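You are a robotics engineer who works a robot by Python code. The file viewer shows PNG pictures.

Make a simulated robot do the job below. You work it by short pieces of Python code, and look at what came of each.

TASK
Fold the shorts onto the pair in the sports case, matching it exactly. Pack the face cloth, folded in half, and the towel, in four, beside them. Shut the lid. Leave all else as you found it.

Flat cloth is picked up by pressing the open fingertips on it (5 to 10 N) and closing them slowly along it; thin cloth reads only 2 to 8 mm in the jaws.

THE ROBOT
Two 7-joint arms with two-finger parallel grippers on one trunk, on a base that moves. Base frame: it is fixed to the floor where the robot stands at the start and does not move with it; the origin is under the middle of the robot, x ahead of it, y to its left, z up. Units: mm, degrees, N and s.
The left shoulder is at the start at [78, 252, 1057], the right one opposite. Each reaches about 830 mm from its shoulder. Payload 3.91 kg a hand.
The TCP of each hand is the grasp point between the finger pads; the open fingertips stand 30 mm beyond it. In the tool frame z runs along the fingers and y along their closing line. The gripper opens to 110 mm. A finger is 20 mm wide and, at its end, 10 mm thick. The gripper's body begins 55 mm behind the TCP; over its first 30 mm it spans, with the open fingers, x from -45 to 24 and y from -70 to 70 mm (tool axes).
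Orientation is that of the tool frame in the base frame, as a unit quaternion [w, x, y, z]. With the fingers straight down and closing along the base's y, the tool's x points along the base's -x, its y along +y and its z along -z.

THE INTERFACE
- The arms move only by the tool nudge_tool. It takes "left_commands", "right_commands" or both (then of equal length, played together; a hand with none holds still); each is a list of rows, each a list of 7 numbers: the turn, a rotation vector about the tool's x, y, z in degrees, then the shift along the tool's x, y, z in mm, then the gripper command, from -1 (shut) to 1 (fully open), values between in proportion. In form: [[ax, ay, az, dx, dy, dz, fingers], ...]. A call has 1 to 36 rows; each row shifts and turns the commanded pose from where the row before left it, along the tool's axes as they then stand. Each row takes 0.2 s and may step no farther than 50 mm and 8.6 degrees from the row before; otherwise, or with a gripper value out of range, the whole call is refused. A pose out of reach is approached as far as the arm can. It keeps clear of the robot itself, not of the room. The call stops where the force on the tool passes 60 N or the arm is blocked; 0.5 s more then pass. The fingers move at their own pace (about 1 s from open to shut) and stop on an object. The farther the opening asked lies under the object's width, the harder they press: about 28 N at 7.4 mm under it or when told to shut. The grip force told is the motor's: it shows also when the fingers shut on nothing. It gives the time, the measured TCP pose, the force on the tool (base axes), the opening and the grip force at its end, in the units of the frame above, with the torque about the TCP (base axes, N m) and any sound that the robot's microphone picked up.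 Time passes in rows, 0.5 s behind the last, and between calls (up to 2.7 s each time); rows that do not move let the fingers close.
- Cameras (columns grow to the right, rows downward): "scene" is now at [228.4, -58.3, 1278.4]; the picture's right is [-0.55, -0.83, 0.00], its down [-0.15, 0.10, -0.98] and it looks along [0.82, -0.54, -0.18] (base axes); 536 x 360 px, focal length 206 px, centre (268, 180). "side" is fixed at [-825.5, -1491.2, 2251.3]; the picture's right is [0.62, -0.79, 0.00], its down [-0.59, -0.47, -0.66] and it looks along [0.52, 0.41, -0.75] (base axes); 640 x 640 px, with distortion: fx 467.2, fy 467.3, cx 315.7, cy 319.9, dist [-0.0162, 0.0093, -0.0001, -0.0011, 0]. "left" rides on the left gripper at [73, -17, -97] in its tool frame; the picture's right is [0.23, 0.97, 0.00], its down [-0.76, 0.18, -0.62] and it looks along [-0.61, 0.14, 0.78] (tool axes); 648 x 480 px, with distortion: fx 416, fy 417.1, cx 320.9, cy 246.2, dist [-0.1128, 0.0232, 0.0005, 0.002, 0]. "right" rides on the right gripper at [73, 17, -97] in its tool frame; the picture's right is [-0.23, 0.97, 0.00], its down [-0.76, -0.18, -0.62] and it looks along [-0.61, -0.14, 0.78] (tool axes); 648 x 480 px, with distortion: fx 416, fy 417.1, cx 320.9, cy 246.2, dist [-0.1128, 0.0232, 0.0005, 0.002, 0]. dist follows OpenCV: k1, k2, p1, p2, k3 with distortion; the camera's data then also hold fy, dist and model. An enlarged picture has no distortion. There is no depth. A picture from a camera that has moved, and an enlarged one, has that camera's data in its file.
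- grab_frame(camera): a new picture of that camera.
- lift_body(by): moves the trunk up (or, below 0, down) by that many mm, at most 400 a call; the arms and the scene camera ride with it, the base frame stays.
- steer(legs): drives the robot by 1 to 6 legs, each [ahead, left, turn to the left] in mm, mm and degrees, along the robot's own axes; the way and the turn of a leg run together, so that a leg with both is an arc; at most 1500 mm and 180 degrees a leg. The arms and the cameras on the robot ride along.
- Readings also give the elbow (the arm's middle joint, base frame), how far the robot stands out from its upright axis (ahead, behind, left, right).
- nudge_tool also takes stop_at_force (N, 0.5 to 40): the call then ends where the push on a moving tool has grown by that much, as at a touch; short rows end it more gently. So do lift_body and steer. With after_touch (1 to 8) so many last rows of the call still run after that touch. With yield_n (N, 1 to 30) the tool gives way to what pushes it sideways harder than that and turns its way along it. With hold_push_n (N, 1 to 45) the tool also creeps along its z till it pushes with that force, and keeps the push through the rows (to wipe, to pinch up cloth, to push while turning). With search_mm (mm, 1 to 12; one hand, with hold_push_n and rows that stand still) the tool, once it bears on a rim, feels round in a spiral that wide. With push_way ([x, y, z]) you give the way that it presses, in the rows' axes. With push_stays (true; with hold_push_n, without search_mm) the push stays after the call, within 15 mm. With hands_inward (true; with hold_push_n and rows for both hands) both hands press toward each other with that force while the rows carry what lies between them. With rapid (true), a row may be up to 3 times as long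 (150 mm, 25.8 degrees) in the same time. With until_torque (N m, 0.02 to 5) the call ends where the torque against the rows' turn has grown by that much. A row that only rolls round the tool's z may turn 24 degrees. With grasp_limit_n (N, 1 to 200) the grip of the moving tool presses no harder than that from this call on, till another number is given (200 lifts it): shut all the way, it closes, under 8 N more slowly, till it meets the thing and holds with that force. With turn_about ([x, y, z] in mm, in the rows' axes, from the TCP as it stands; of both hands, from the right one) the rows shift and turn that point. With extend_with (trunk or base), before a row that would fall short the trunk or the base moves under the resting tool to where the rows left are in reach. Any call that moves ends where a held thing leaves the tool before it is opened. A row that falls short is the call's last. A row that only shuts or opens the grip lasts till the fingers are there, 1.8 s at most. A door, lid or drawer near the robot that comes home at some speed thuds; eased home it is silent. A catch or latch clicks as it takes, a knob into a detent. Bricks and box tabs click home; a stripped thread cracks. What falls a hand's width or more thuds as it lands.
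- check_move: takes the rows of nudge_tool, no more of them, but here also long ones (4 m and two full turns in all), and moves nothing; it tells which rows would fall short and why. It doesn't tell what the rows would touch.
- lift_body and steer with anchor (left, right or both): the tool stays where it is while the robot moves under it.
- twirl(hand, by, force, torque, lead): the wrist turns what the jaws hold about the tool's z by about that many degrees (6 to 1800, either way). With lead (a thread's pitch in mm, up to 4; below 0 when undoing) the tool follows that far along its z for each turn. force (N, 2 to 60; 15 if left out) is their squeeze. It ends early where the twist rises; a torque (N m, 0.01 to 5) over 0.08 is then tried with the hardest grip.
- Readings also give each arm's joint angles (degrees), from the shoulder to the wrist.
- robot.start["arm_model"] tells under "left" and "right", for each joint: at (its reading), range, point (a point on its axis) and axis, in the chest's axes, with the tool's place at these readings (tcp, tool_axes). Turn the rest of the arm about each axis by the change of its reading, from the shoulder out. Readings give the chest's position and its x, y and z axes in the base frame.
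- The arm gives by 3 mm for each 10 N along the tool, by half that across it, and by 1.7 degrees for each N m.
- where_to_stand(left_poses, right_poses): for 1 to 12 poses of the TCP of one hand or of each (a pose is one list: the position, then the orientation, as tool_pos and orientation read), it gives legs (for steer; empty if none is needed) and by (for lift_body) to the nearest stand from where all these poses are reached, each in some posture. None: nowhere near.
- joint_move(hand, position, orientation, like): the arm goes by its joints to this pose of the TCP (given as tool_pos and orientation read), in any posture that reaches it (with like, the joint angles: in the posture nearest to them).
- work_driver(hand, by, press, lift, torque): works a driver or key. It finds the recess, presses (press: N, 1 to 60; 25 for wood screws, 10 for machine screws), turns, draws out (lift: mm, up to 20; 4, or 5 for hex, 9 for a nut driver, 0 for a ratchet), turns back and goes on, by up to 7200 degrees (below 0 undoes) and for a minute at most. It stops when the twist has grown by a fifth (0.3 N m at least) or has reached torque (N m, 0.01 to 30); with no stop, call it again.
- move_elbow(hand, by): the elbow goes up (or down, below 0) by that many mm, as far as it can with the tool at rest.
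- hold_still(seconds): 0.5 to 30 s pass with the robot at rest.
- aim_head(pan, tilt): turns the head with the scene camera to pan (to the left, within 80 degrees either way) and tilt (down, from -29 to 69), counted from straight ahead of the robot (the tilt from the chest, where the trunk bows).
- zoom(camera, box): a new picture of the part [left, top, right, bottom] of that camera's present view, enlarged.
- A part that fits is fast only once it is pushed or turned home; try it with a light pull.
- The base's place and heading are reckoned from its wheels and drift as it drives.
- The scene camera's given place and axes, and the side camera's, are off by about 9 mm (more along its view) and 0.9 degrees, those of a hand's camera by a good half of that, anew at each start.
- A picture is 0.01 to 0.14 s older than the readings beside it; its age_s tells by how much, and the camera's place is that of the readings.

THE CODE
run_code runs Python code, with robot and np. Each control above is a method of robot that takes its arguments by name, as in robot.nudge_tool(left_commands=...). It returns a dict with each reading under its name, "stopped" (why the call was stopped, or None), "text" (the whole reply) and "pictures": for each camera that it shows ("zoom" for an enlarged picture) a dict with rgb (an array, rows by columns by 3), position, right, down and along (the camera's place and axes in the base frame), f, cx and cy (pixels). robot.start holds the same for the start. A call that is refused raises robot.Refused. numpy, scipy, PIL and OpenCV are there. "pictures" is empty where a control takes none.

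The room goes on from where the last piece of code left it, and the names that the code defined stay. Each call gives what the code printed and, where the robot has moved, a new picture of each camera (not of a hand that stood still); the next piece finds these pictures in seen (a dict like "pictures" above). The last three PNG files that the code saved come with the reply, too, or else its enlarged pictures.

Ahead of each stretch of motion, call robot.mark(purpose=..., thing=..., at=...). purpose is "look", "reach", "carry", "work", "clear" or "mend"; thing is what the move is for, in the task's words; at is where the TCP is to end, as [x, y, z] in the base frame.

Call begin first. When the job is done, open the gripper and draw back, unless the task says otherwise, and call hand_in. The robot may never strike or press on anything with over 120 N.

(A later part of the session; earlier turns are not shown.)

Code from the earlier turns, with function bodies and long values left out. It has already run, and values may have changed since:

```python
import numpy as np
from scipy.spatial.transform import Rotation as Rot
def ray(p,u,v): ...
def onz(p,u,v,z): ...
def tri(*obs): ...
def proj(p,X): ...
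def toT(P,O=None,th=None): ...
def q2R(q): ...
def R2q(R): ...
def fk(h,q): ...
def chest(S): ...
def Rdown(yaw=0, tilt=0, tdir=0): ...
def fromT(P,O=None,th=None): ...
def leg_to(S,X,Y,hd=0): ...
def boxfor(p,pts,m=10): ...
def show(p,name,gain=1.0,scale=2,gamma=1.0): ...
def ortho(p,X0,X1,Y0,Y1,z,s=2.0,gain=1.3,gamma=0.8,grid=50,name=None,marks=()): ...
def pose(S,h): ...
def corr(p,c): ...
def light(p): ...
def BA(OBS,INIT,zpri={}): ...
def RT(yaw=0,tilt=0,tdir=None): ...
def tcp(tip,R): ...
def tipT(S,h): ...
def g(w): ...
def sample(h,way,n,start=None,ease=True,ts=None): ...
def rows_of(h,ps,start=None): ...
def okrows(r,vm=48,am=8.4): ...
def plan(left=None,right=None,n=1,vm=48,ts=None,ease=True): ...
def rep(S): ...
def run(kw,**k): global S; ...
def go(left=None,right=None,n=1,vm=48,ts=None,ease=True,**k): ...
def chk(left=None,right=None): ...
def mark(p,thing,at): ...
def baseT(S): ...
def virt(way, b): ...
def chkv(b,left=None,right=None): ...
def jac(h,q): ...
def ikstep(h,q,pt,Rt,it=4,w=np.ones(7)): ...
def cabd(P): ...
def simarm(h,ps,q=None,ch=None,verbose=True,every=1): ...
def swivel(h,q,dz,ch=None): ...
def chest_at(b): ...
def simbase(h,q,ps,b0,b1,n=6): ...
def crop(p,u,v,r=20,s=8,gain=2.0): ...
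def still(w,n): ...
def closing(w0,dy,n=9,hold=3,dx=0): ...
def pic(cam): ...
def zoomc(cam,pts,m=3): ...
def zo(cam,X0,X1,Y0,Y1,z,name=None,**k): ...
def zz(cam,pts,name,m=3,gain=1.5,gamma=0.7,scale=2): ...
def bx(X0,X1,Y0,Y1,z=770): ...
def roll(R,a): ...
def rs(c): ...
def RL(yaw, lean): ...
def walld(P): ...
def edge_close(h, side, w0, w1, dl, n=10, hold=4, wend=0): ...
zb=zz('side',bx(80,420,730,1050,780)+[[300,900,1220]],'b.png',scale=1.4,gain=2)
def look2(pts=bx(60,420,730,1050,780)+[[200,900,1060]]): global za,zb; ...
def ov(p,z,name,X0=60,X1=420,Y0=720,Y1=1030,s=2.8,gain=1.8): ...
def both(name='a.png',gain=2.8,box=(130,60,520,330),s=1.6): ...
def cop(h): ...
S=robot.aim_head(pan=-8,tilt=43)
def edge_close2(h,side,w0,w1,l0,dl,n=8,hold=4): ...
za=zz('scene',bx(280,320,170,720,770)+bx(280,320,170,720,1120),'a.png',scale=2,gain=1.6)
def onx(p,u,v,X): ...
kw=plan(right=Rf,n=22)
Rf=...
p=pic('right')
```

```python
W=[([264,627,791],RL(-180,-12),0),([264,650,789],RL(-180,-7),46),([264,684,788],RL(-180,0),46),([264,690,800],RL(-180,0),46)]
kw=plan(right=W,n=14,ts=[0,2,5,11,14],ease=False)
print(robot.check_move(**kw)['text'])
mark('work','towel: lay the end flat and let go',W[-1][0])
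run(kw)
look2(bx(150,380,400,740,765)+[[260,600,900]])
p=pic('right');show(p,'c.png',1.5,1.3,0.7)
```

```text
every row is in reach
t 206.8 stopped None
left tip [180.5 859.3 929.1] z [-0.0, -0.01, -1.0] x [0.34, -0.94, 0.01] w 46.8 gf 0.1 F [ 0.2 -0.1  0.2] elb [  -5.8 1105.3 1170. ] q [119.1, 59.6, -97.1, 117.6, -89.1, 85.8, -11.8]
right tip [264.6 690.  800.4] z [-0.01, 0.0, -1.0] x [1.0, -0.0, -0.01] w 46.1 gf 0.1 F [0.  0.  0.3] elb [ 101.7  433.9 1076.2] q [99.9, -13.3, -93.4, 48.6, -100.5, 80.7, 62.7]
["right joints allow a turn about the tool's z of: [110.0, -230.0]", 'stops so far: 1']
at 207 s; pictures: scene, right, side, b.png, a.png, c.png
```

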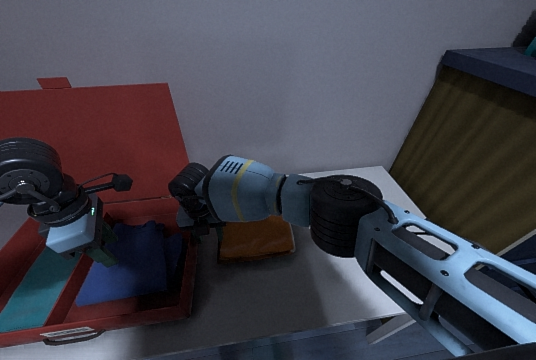

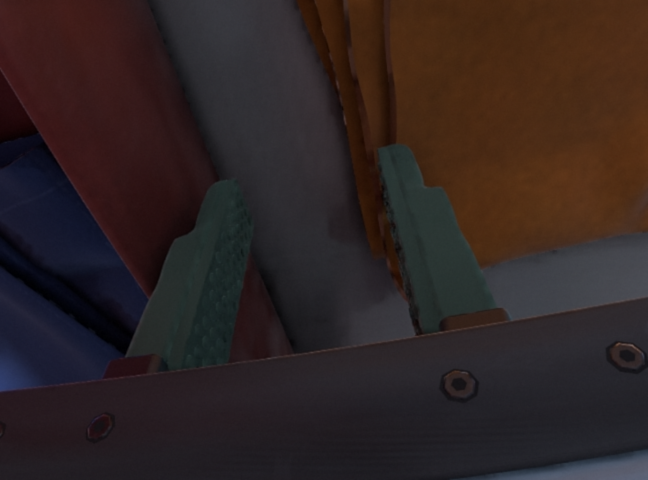

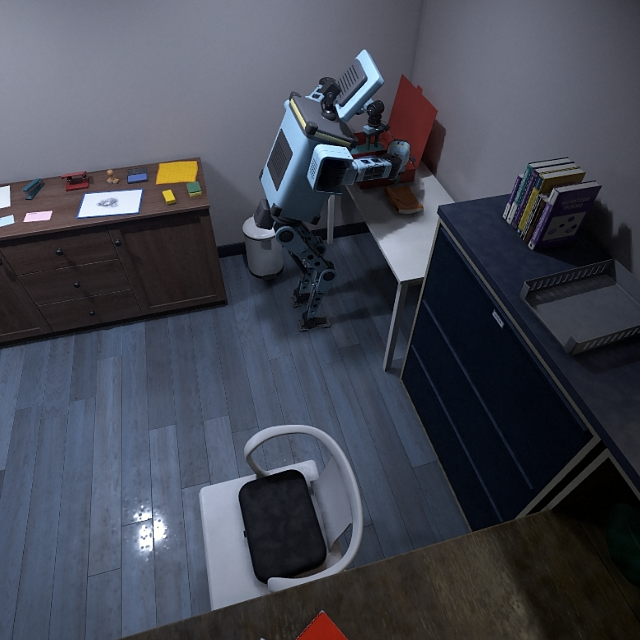

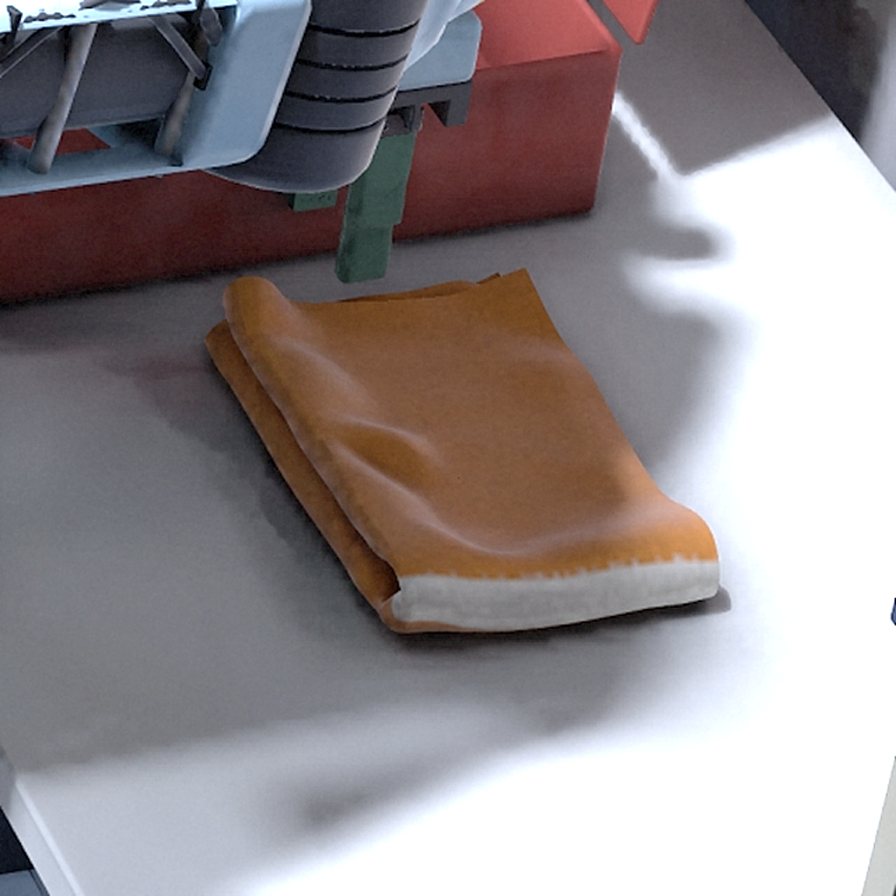

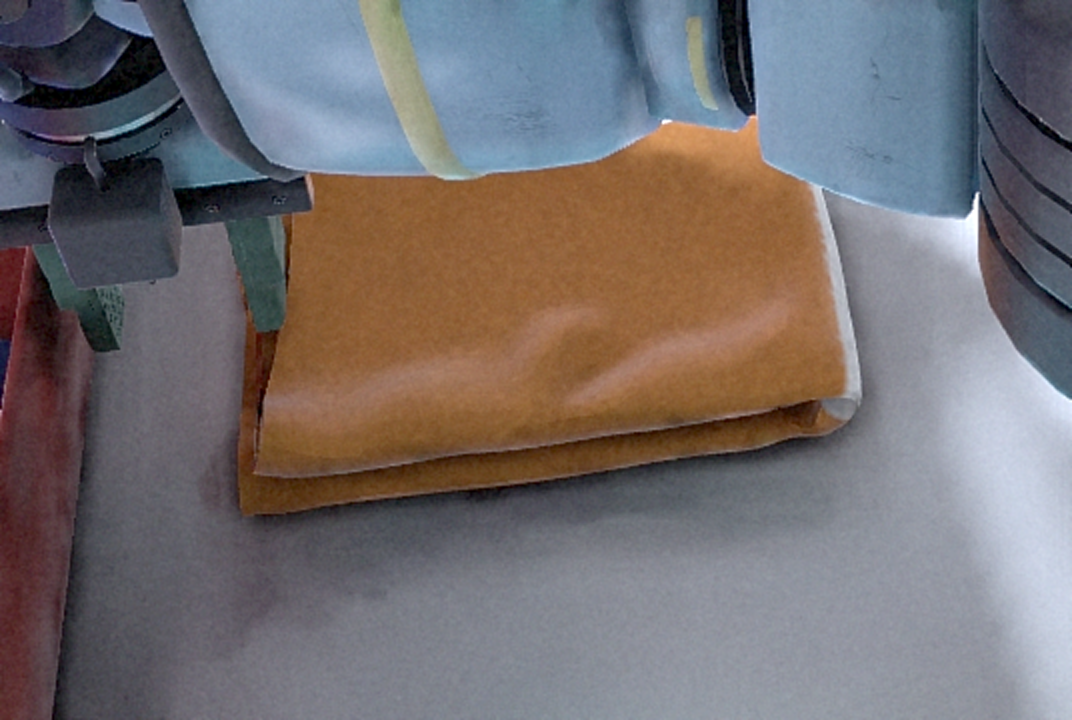

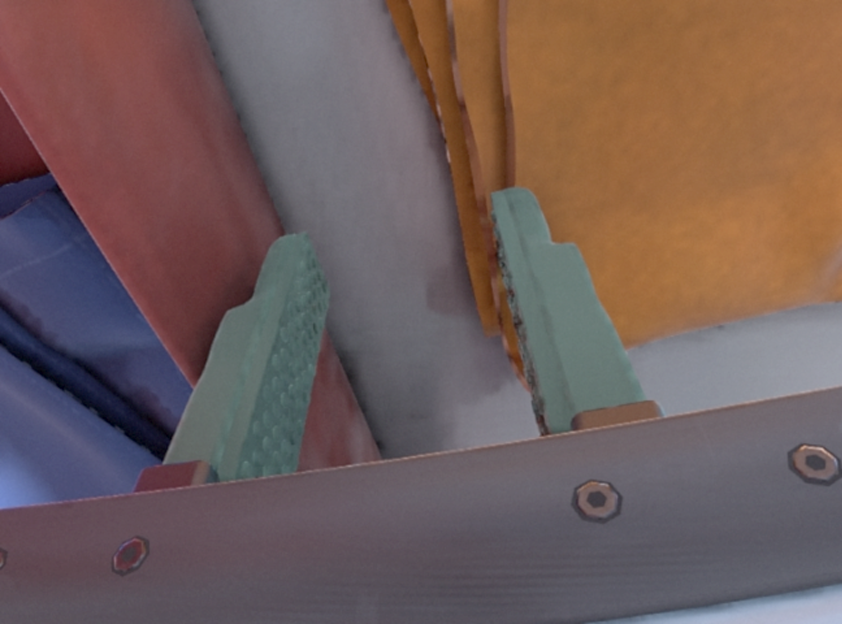

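```python
Lp=[([230,700,960],RL(150,0),50),([265,480,860],RL(180,8),50),([265,476,770],RL(180,11),50),([265,490,772],RL(180,17),0),([265,560,900],RL(180,5),0),([270,680,1050],RL(160,0),0),([330,1111,1065],RL(90,0),0),([356,1122,985],RL(90,0),0),([290,1118,945],RL(90,0),0),([210,1114,865],RL(90,5),0),([162,1111,800],RL(90,10),0)]
chk(left=Lp)
for b in [(-235,525,-8),(-235,560,-8),(-235,582,-10)]:
    print(b);chkv(b,Lp,None)
```

```text
left hand would fall short: row 1, 2, 3, 4, 5, 6, 7 (row 1: the arm would meet the other arm; short by 33.0 mm and 8.0 degrees; another posture of the arm reaches the last pose; with extend_with the robot looks for a place from which the rows are in reach)
(-235, 525, -8)
(-235, 525, -8) left hand would fall short: row 2, 3, 4, 5, 6 (row 2: the arm would meet the other arm; short by 157.0 mm and 20.0 degrees; another posture of the arm reaches the last pose; with extend_with the robot looks for a place from which the rows are in reach)
(-235, 560, -8)
(-235, 560, -8) left hand would fall short: row 2, 3, 4, 5, 6 (row 2: the arm would meet the other arm; short by 183.0 mm and 23.0 degrees; another posture of the arm reaches the last pose; with extend_with the robot looks for a place from which the rows are in reach)
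(-235, 582, -10)
(-235, 582, -10) left hand would fall short: row 2, 3, 4, 5, 6 (row 2: the arm would meet the other arm; short by 186.0 mm and 24.0 degrees; another posture of the arm reaches the last pose; with extend_with the robot looks for a place from which the rows are in reach)
at 207 s; pictures: scene, side
```

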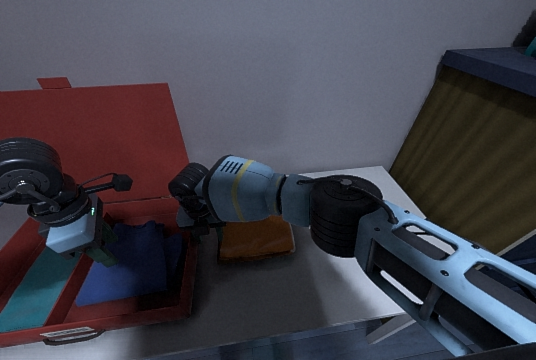

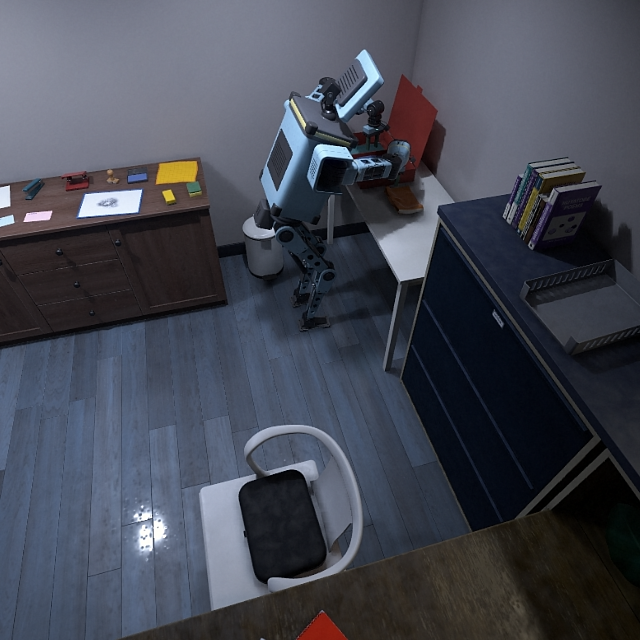

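```python
Rp=[([258,675,870],RL(-178,0),46),([215,500,925],RL(-165,0),46),([170,300,930],RL(-150,0),46)]
kw=plan(right=Rp,n=14);print(len(kw['right_commands']),robot.check_move(**kw)['text'])
q,mn=simarm('right',sample('right',Rp,14),every=4);print(mn)
print({k:v for k,v in S.items() if k not in('pictures','text')})
```

```text
15 every row is in reach
0 elb [ 107.2  425.9 1088.5] cab 434 err 0 [ 102.  -12.  -92.   52. -100.   83.   64.]
4 elb [ 127.2  332.3 1126.6] cab 367 err 0 [109.   4. -89.  79. -96.  90.  66.]
8 elb [  83.1  163.6 1138.9] cab 199 err 0 [110.  35. -87. 108. -93.  92.  54.]
12 elb [  -0.9   67.1 1144.4] cab 130 err 0 [110.  57. -86. 118. -92.  91.  32.]
13 elb [ -17.5   55.  1145.5] cab 133 err 0 [110.  60. -86. 119. -92.  91.  28.]
130.3016358249952
{'stopped': None, 'clock': 206.8, 'left_tool_pos': [1267.0, -270.2, 959.1], 'left_orientation': [-0.004, -0.598, 0.802, 0.0], 'left_force': [0.1, -0.2, 0.2], 'left_ft_torque': [0.03, 0.01, 0.01], 'left_grip_width': 46.8, 'left_grasp_force': 0.1, 'left_joint angles': [119.1, 59.6, -97.1, 117.6, -89.1, 85.8, -11.8], 'left_elbow': [1264.0, 38.2, 1170.0], 'right_tool_pos': [1233.5, -456.6, 830.4], 'right_orientation': [-0.002, 0.949, -0.314, -0.003], 'right_force': [0.0, 0.0, 0.3], 'right_ft_torque': [0.0, -0.01, 0.0], 'right_grip_width': 46.1, 'right_grasp_force': 0.1, 'right_joint angles': [99.9, -13.3, -93.4, 48.6, -100.5, 80.7, 62.7], 'right_elbow': [950.0, -564.9, 1076.2], "right joints allow a turn about the tool's z of": [110.0, -230.0], 'trunk travel left (down, up)': [-421.0, 94.0], 'robot x, y, heading': [745.9, -228.2, -37.0], 'stands out': [620.0, 280.0, 590.0, 320.0], 'chest position': [779.4, -252.3, 1167.0], 'chest axes': [[0.7255, -0.5474, -0.4171], [0.6023, 0.7983, -0.0001], [0.333, -0.2512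, 0.9088]], 'head pan, tilt': [-8.0, 43.1], 'stops so far': 1}
at 207 s; pictures: scene, side
```

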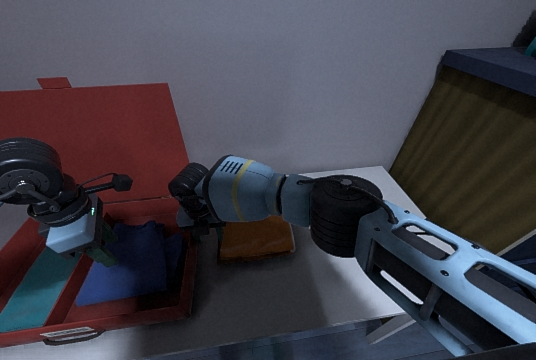

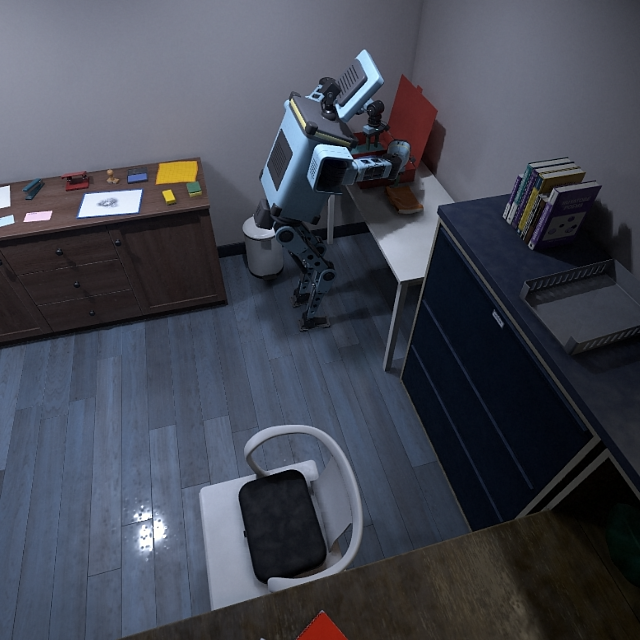

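```python
Rp=[([258,675,870],RL(-178,0),46),([205,500,925],RL(-165,0),46),([130,300,920],RL(-150,0),46)]
kw=plan(right=Rp,n=14);t=robot.check_move(**kw)['text'];print(t)
q,mn=simarm('right',sample('right',Rp,14),every=7);print(mn)
assert 'every row' in t and mn>110
mark('clear','towel',Rp[-1][0]);run(kw)
chk(left=Lp)
for b in [(-235,525,-8),(-235,560,-8),(-235,582,-10),(-235,582,0),(-235,550,0)]:
    chkv(b,Lp,None)
za=zo('scene',160,380,410,720,780,name='a.png',s=3,gain=1.6,grid=20)
zb=zo('side',160,380,410,720,780,name='b.png',s=3,gain=1.6,grid=20)
```

```text
every row is in reach
0 elb [ 107.4  425.7 1088.8] cab 433 err 0 [ 102.  -12.  -92.   52. -100.   83.   64.]
7 elb [  97.7  192.  1136.8] cab 227 err 0 [110.  29. -87. 106. -93.  92.  60.]
13 elb [ -38.8   41.8 1142.8] cab 141 err 0 [109.  65. -87. 128. -93.  90.  32.]
130.72905773102184
t 210.2 stopped None
left tip [180.2 859.3 929. ] z [-0.0, -0.01, -1.0] x [0.34, -0.94, 0.01] w 46.8 gf 0.0 F [-0.1 -0.2 -0.2] elb [  -6.1 1105.9 1170. ] q [119.0, 59.7, -97.2, 117.5, -89.2, 85.7, -11.9]
right tip [129.1 299.3 918.7] z [0.01, 0.0, -1.0] x [0.87, 0.5, 0.01] w 46.1 gf 0.0 F [ 0.1 -0.2  0.3] elb [ -40.9   40.4 1143. ] q [108.5, 65.0, -87.0, 127.9, -93.7, 89.3, 32.4]
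["right joints allow a turn about the tool's z of: [140.0, -200.0]", 'stops so far: 1']
left hand would fall short: row 3, 4 (row 3: the arm would meet the robot's body; short by 78.0 mm and 3.0 degrees; another posture of the arm reaches the last pose; with extend_with the robot looks for a place from which the rows are in reach)
(-235, 525, -8) every row is in reach
(-235, 560, -8) every row is in reach
(-235, 582, -10) every row is in reach
(-235, 582, 0) left hand would fall short: row 3, 4 (row 3: the arm would meet the robot's body; short by 34.0 mm and 1.0 degrees; another posture of the arm reaches the last pose; with extend_with the robot looks for a place from which the rows are in reach)
(-235, 550, 0) every row is in reach
at 210 s; pictures: scene, right, side, a.png, b.png
```

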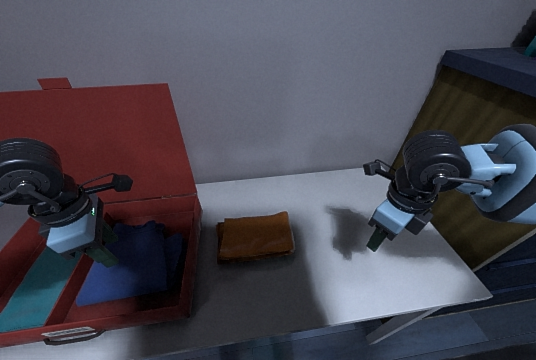

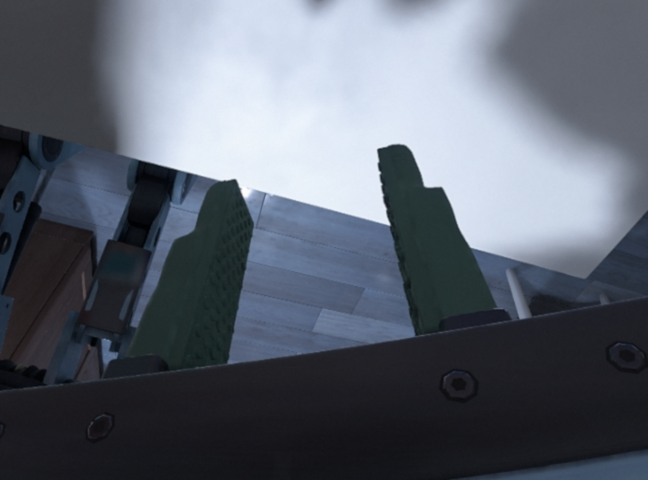

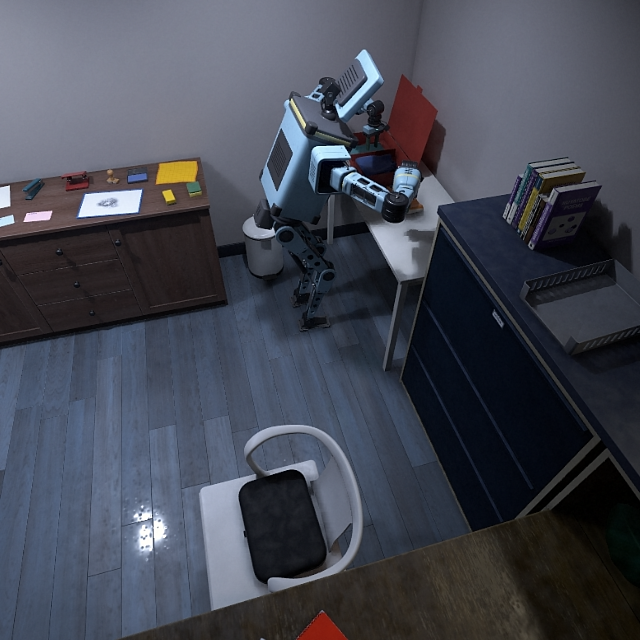

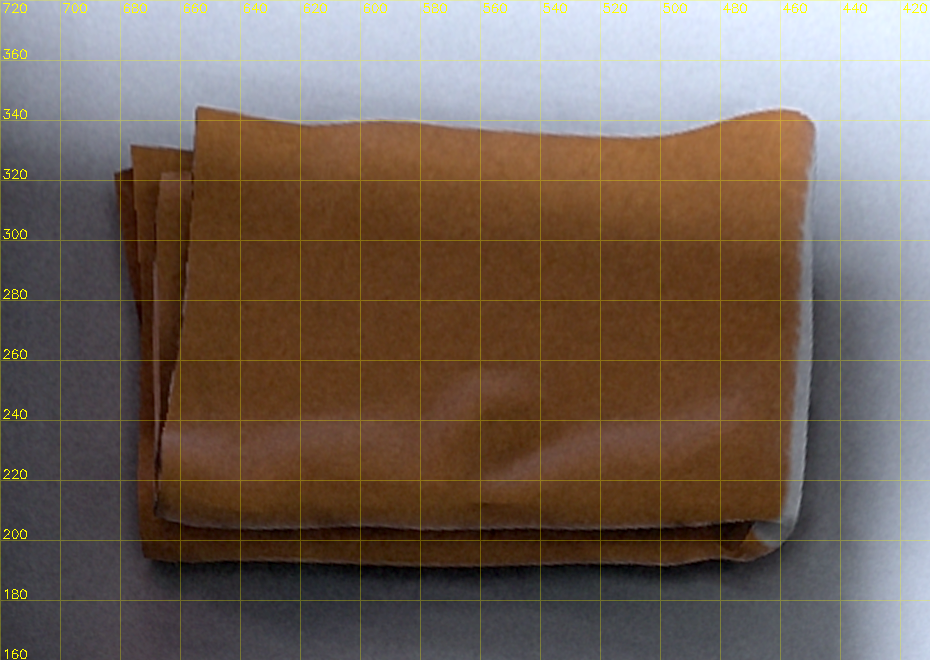

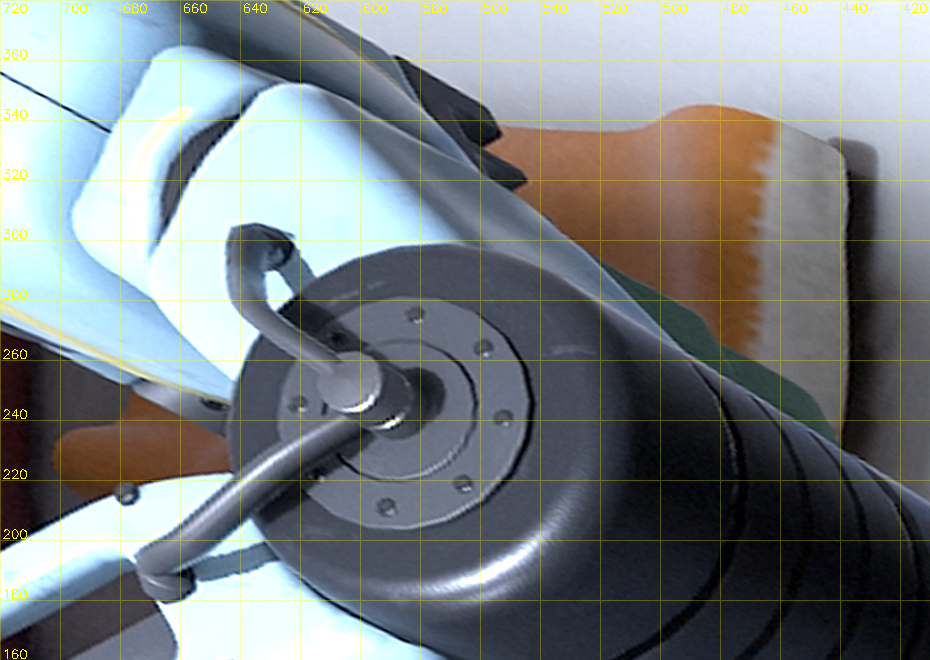

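```python
def unv(P,b):
    X0,Y0,h0=baseT(S);Q=Rot.from_euler('z',b[2]-h0,degrees=True).as_matrix()
    return Q@(np.array(P,float)-[X0,Y0,0])+[b[0],b[1],0]
def simv(h,way,b,n=40,every=4):
    c,Cm=chest(S);q=np.array(S[h+'_joint angles'],float)
    for i,(p,R,w) in enumerate(sample(h,virt(way,b),n,ease=False)):
        q,e=ikstep(h,q,Cm.T@(p-c),Cm.T@R);pts=toT(c+fk(h,q)[2]@Cm.T)
        if i%every==0 or i==n-1: print(i,'tip',unv(toT(p+30*R[:,2]),b).round(0),'elb',unv(pts[3],b).round(0),'wr',unv(pts[5],b).round(0),'err %.0f'%e,q.round(0))
b=(-235,555,-8)
simv('left',Lp,b,60,4)
Lm=[([230,700,960],RL(150,0),50),([265,470,860],RL(180,8),50),([265,455,760],RL(180,11),50),([265,470,760],RL(180,22),0)]
for b in [(-235,555,-8),(-235,540,-8),(-235,570,-8)]: chkv(b,Lm,None)
c,Cm=chest(S);pts=toT(c+fk('right',np.array(S['right_joint angles']))[2]@Cm.T)
b=(-235,555,-8);P=[unv(p,b) for p in pts];print(min(cabd(P[a]+(P[c_]-P[a])*s) for a,c_ in((1,3),(3,5)) for s in np.linspace(0,1,8)))
```

```text
0 tip [240. 769. 938.] elb [  89. 1039. 1174.] wr [ 241.  771. 1158.] err 0 [120.  60. -97. 118. -88.  87.  -6.]
4 tip [236. 744. 957.] elb [ 103. 1023. 1184.] wr [ 236.  745. 1177.] err 0 [122.  56. -96. 118. -86.  88.  19.]
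8 tip [230. 699. 960.] elb [ 130.  991. 1189.] wr [ 230.  699. 1180.] err 0 [122.  49. -96. 117. -85.  88.  47.]
12 tip [245. 583. 930.] elb [ 184.  869. 1183.] wr [ 243.  568. 1150.] err 0 [120.  26. -98. 103. -88.  87.  69.]
16 tip [265. 481. 865.] elb [ 188.  744. 1144.] wr [ 265.  451. 1083.] err 0 [ 113.    4. -101.   77.  -90.   86.   80.]
20 tip [265. 483. 771.] elb [ 172.  701. 1091.] wr [265. 427. 984.] err 0 [ 104.   -4. -108.   63.  -95.   84.   78.]
24 tip [265. 538. 857.] elb [ 193.  797. 1147.] wr [ 265.  506. 1075.] err 0 [ 114.   13. -103.   87.  -91.   85.   82.]
28 tip [265. 603. 973.] elb [ 178.  887. 1204.] wr [ 265.  591. 1192.] err 0 [124.  29. -96. 100. -83.  90.  71.]
32 tip [ 270.  680. 1050.] elb [ 143.  958. 1229.] wr [ 270.  680. 1270.] err 0 [130.  42. -90. 104. -77.  96.  51.]
36 tip [ 286.  798. 1057.] elb [  93. 1030. 1213.] wr [ 286.  798. 1277.] err 0 [130.  57. -89. 104. -79. 101.  17.]
40 tip [ 306.  943. 1062.] elb [  40. 1075. 1199.] wr [ 306.  943. 1282.] err 0 [130.  69. -89.  93. -84. 105. -26.]
44 tip [ 323. 1066. 1065.] elb [  28. 1083. 1197.] wr [ 323. 1066. 1285.] err 0 [131.  72. -90.  73. -90. 107. -67.]
48 tip [ 340. 1118. 1042.] elb [  42. 1074. 1195.] wr [ 340. 1118. 1262.] err 0 [129.  69. -91.  59. -92. 103. -93.]
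52 tip [ 300. 1119.  951.] elb [  -8. 1103. 1165.] wr [ 300. 1118. 1171.] err 0 [119.  80. -93.  74. -90.  91. -87.]
56 tip [ 215. 1114.  870.] elb [-105. 1129. 1155.] wr [ 197. 1114. 1090.] err 0 [112.  97. -99.  97. -92.  73. -81.]
59 tip [ 162. 1111.  800.] elb [-150. 1131. 1157.] wr [ 124. 1111. 1017.] err 0 [ 106.  104. -109.  106.  -98.   53.  -78.]
(-235, 555, -8) every row is in reach
(-235, 540, -8) every row is in reach
(-235, 570, -8) every row is in reach
141.5154794496666
at 210 s; pictures: scene, side
```

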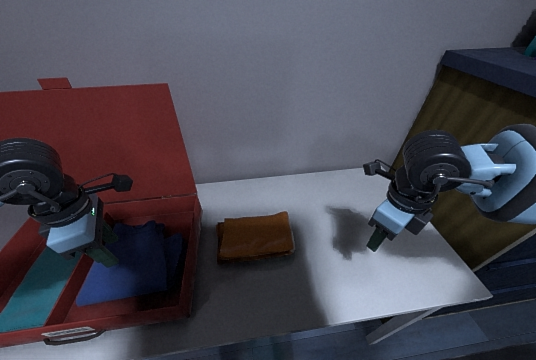

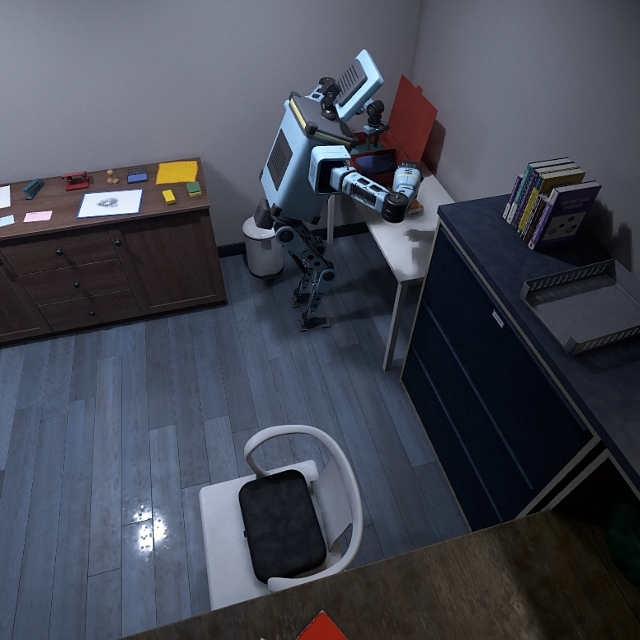

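```python
mark('reach','folded towel',[265,478,835])
S=robot.steer(legs=[leg_to(S,-235,565,-8)]);rep(S);print(baseT(S))
W=[([245,640,935],RL(145,3),50),([264,490,880],RL(176,9),50),([265,478,835],RL(180,11),50)]
kw=plan(left=W,n=14);t=robot.check_move(**kw)['text'];print(t)
assert 'every row' in t
run(kw)
p=pic('left');ortho(p,160,380,400,620,780,s=3,gain=1.6,grid=20,name='c.png')
look2(bx(150,380,400,740,765)+[[260,480,900]])
```

```text
t 211.6 stopped None
left tip [240.7 782.5 928.6] z [-0.0, -0.0, -1.0] x [0.22, -0.98, 0.0] w 46.8 gf 0.2 F [-0.  -0.1 -0.2] elb [  87.2 1050.9 1169.9] q [119.0, 59.5, -97.3, 117.7, -89.6, 85.8, -11.5]
right tip [117.8 234.  918.1] z [0.0, 0.0, -1.0] x [0.92, 0.38, 0.0] w 46.1 gf 0.1 F [-0.2 -0.1  0.4] elb [ -83.9   -0.7 1142.9] q [108.5, 64.9, -87.0, 127.9, -93.8, 89.4, 32.6]
['stops so far: 1']
(np.float64(-233.08617296615972), np.float64(563.9242289279559), np.float64(-8.199999999999996))
every row is in reach
t 214.9 stopped None
left tip [264.7 478.1 835.2] z [-0.0, 0.19, -0.98] x [1.0, -0.0, -0.0] w 49.7 gf 0.1 F [ 0.1  0.2 -0.1] elb [ 179.7  724.8 1121. ] q [109.1, -1.6, -102.2, 69.1, -92.9, 87.6, 79.5]
right tip [117.3 234.7 918.7] z [0.0, 0.0, -1.0] x [0.92, 0.38, 0.0] w 46.1 gf 0.2 F [-0.3  0.1  0.5] elb [ -83.9   -0.7 1142.9] q [108.5, 64.9, -87.0, 127.9, -93.8, 89.4, 32.6]
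["left joints allow a turn about the tool's z of: [250.0, -90.0]", 'stops so far: 1']
at 215 s; pictures: scene, right, left, side, c.png, b.png, a.png
```

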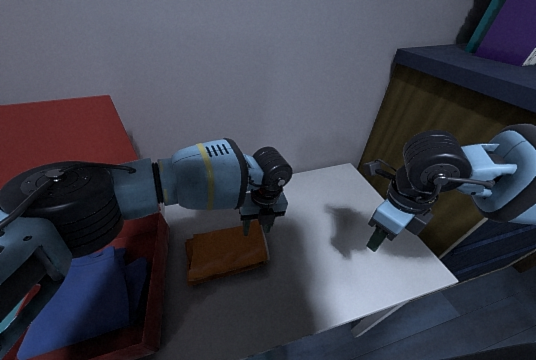

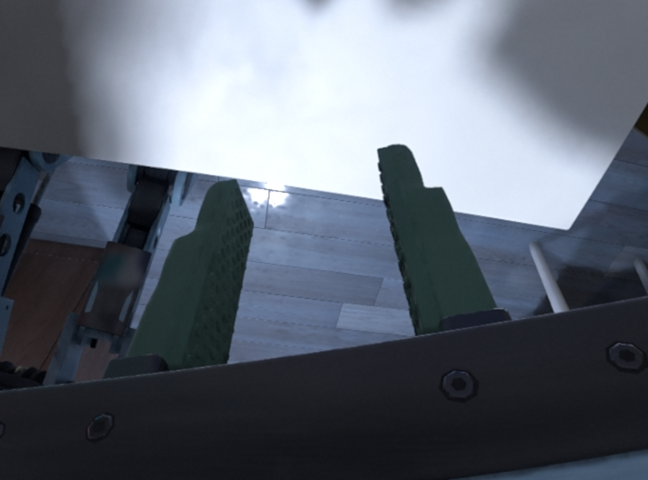

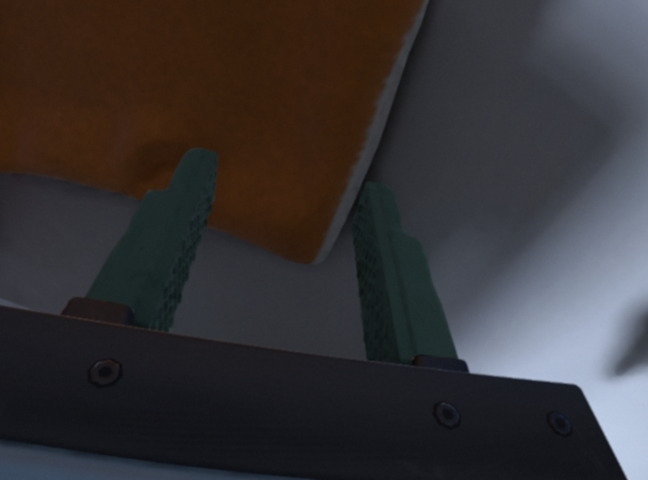

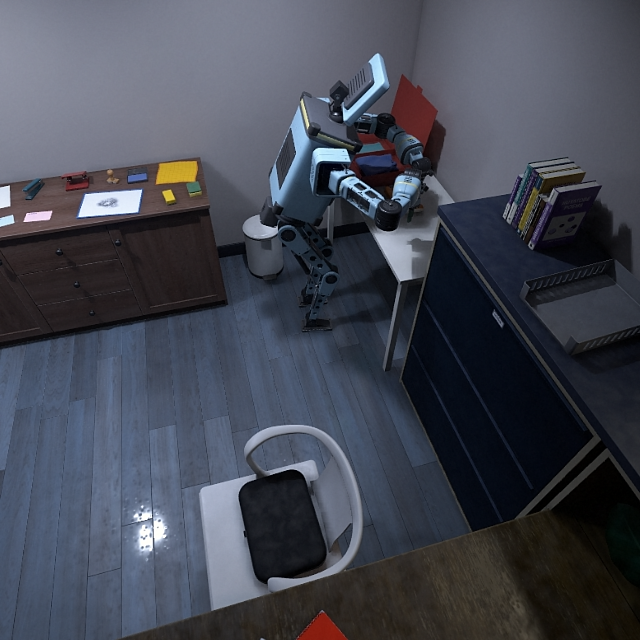

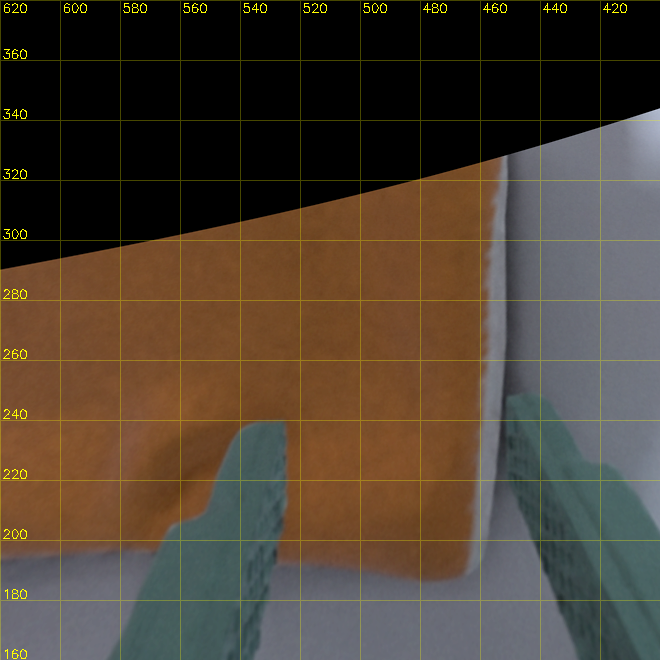

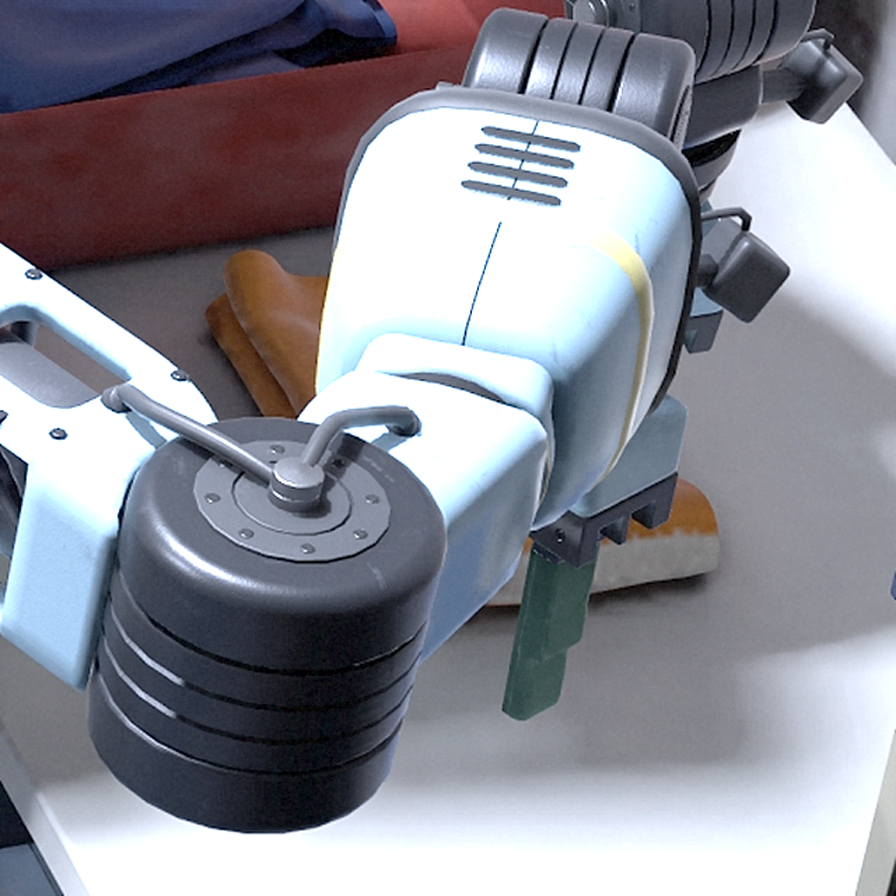

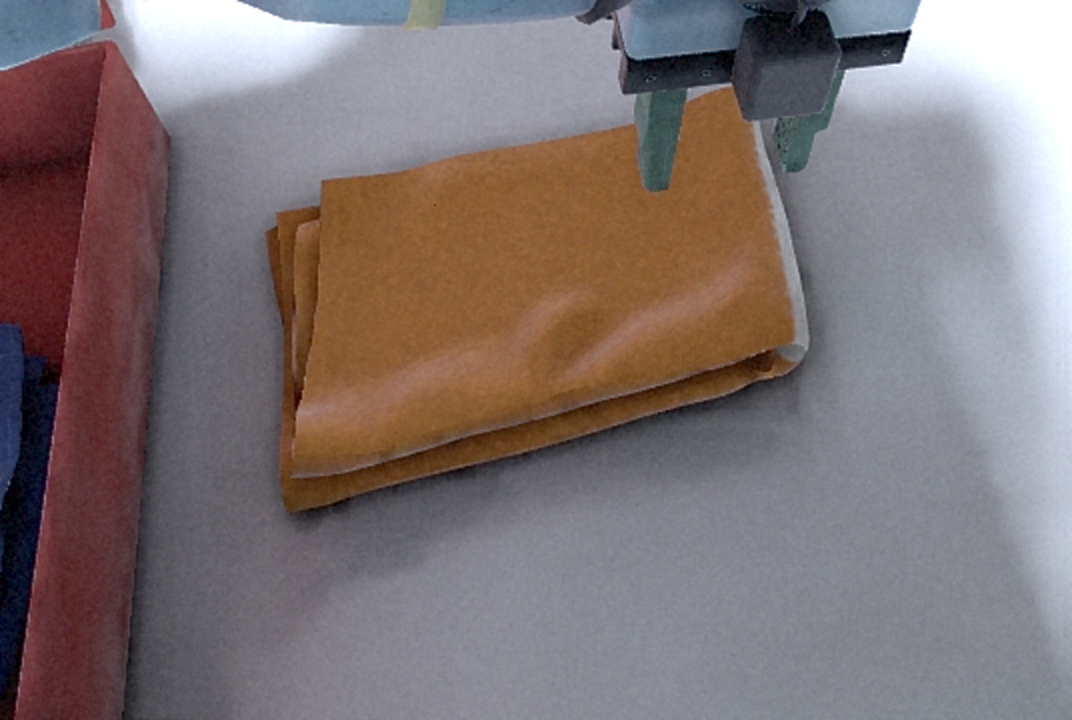

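```python
W=[([264,473,800],RL(180,12),54),([264,473.5,781],RL(180,12),54)]
mark('reach','folded towel',[264,473.5,770])
go(left=W,n=6)
run(dict(left_commands=still(54,8)),hold_push_n=6);print(cop('left'))
p=pic('left');show(p,'c.png',1.6,1.3,0.7)
za=zz('scene',bx(170,360,410,560,765)+[[260,480,860]],'a.png',scale=2,gain=1.8)
```

```text
t 216.5 stopped None
left tip [263.7 474.1 781.1] z [0.0, 0.21, -0.98] x [1.0, -0.0, 0.0] w 52.8 gf 0.1 F [ 0.1  0.1 -0.2] elb [ 169.5  706.8 1089.9] q [103.9, -4.9, -105.3, 62.6, -95.9, 84.1, 77.7]
right tip [117.5 234.5 918.6] z [0.0, 0.0, -1.0] x [0.92, 0.38, 0.0] w 46.1 gf 0.1 F [-0.3  0.1  0.5] elb [ -83.9   -0.7 1142.9] q [108.5, 64.9, -87.0, 127.9, -93.8, 89.4, 32.6]
["left joints allow a turn about the tool's z of: [250.0, -90.0]", 'stops so far: 1']
t 218.3 stopped None
left tip [264.3 476.1 768.1] z [0.0, 0.21, -0.98] x [1.0, -0.0, 0.0] w 52.6 gf 0.1 F [ 0.4 -1.1  4.3] elb [ 167.1  706.7 1082.9] q [102.6, -5.1, -105.9, 61.4, -96.7, 83.0, 77.2]
right tip [117.2 234.4 918.6] z [0.0, 0.0, -1.0] x [0.92, 0.38, 0.0] w 46.1 gf 0.1 F [-0.5  0.1  0.4] elb [ -83.9   -0.7 1142.9] q [108.5, 64.9, -87.0, 127.9, -93.8, 89.4, 32.6]
["left joints allow a turn about the tool's z of: [250.0, -90.0]", 'stops so far: 1']
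[-14.   10.7]
at 218 s; pictures: scene, left, side, c.png, a.png
```

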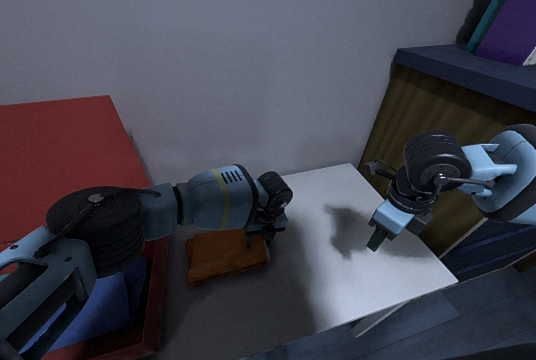

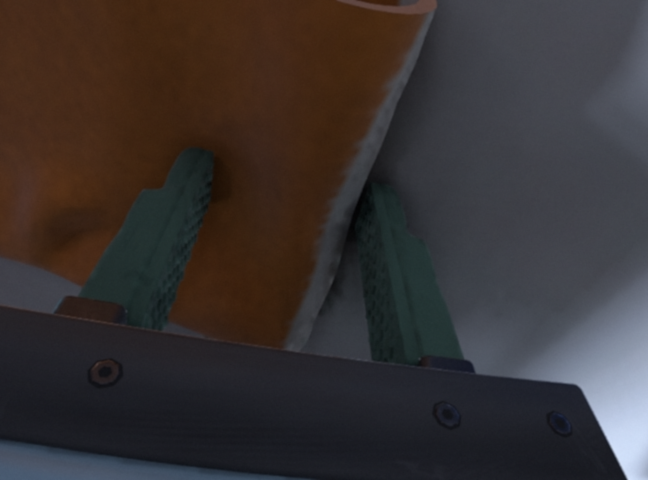

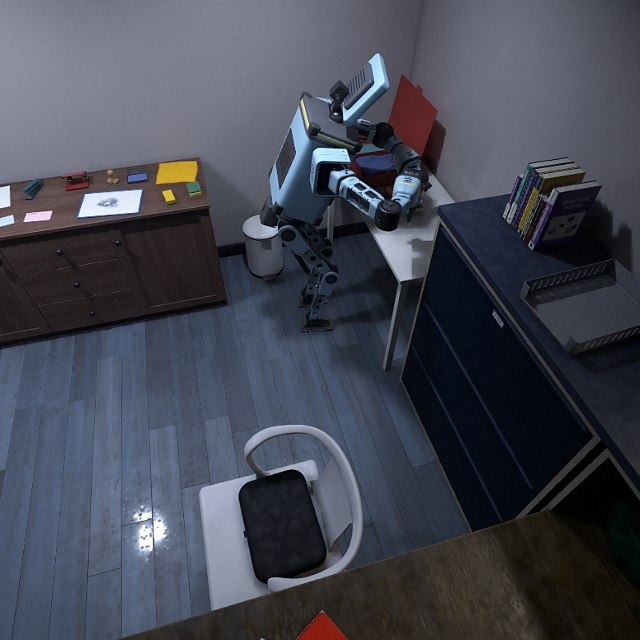

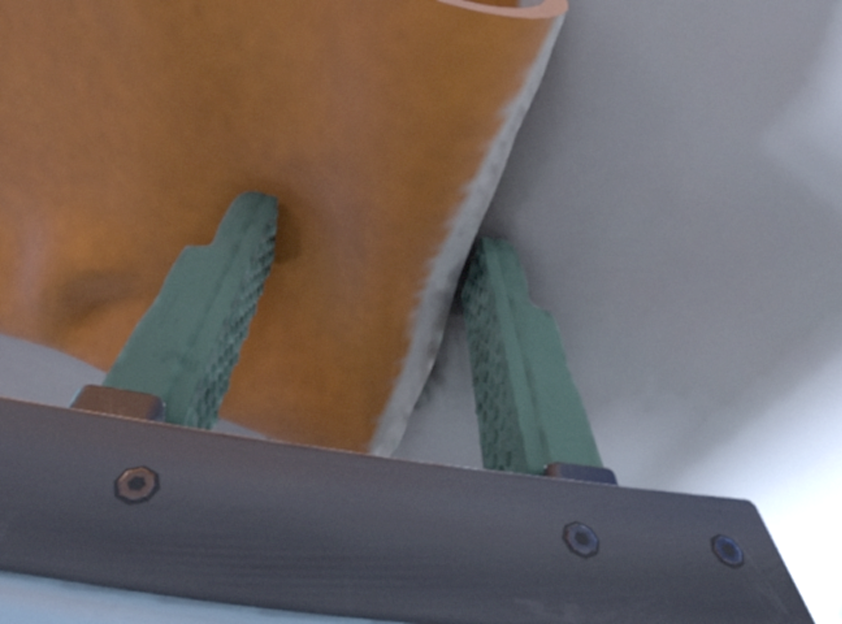

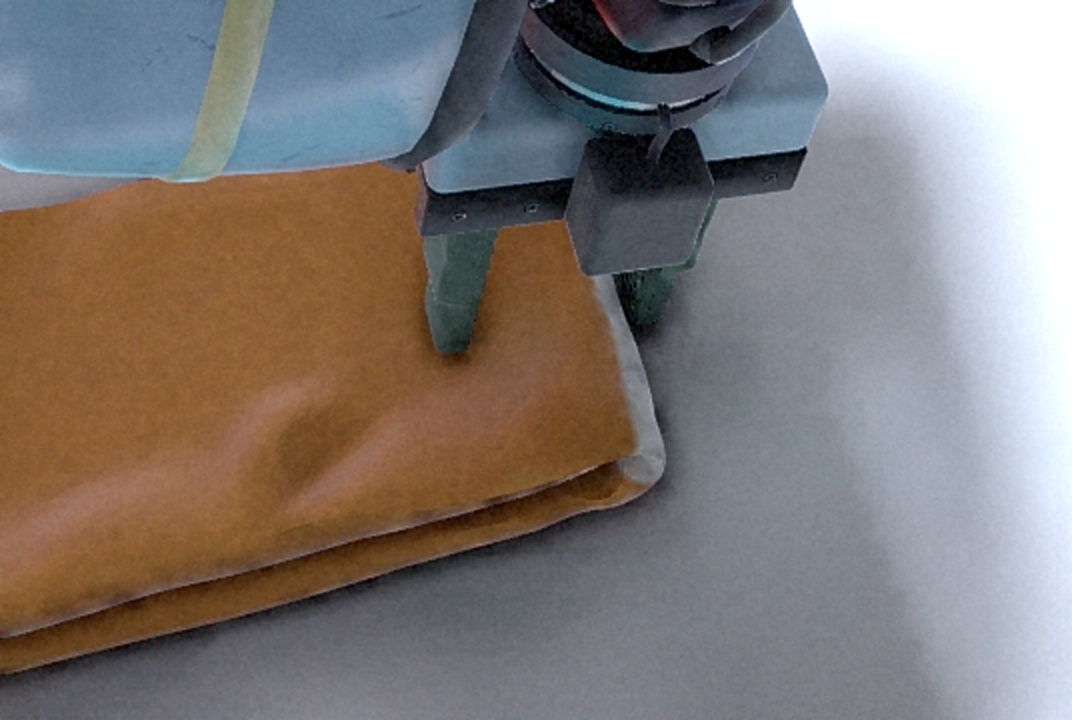

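```python
rows=edge_close2('left',1,53,18,1,8,9)
print(robot.check_move(left_commands=rows)['text'])
mark('reach','folded towel: pinch the fold end',[264,494,770])
run(dict(left_commands=rows),hold_push_n=6,grasp_limit_n=12)
p=pic('left');show(p,'c.png',1.6,1.3,0.7)
za=zz('scene',bx(170,360,410,690,765)+[[260,480,860]],'a.png',scale=2,gain=1.8)
```

```text
every row is in reach
t 221.7 stopped None
left tip [264.1 493.9 768.6] z [-0.0, 0.36, -0.93] x [1.0, -0.0, -0.0] w 21.1 gf 10.1 F [ 0.1 -1.2  5.9] elb [ 159.5  684.7 1082. ] q [102.5, -9.1, -108.7, 55.5, -96.0, 89.7, 75.4]
right tip [117.2 234.5 918.6] z [0.01, 0.0, -1.0] x [0.92, 0.38, 0.01] w 46.1 gf 0.0 F [-0.3  0.2  0.3] elb [ -83.9   -0.7 1142.9] q [108.5, 64.9, -87.0, 127.9, -93.8, 89.4, 32.6]
["left joints allow a turn about the tool's z of: [240.0, -100.0]", 'stops so far: 1']
at 222 s; pictures: scene, left, side, c.png, a.png
```

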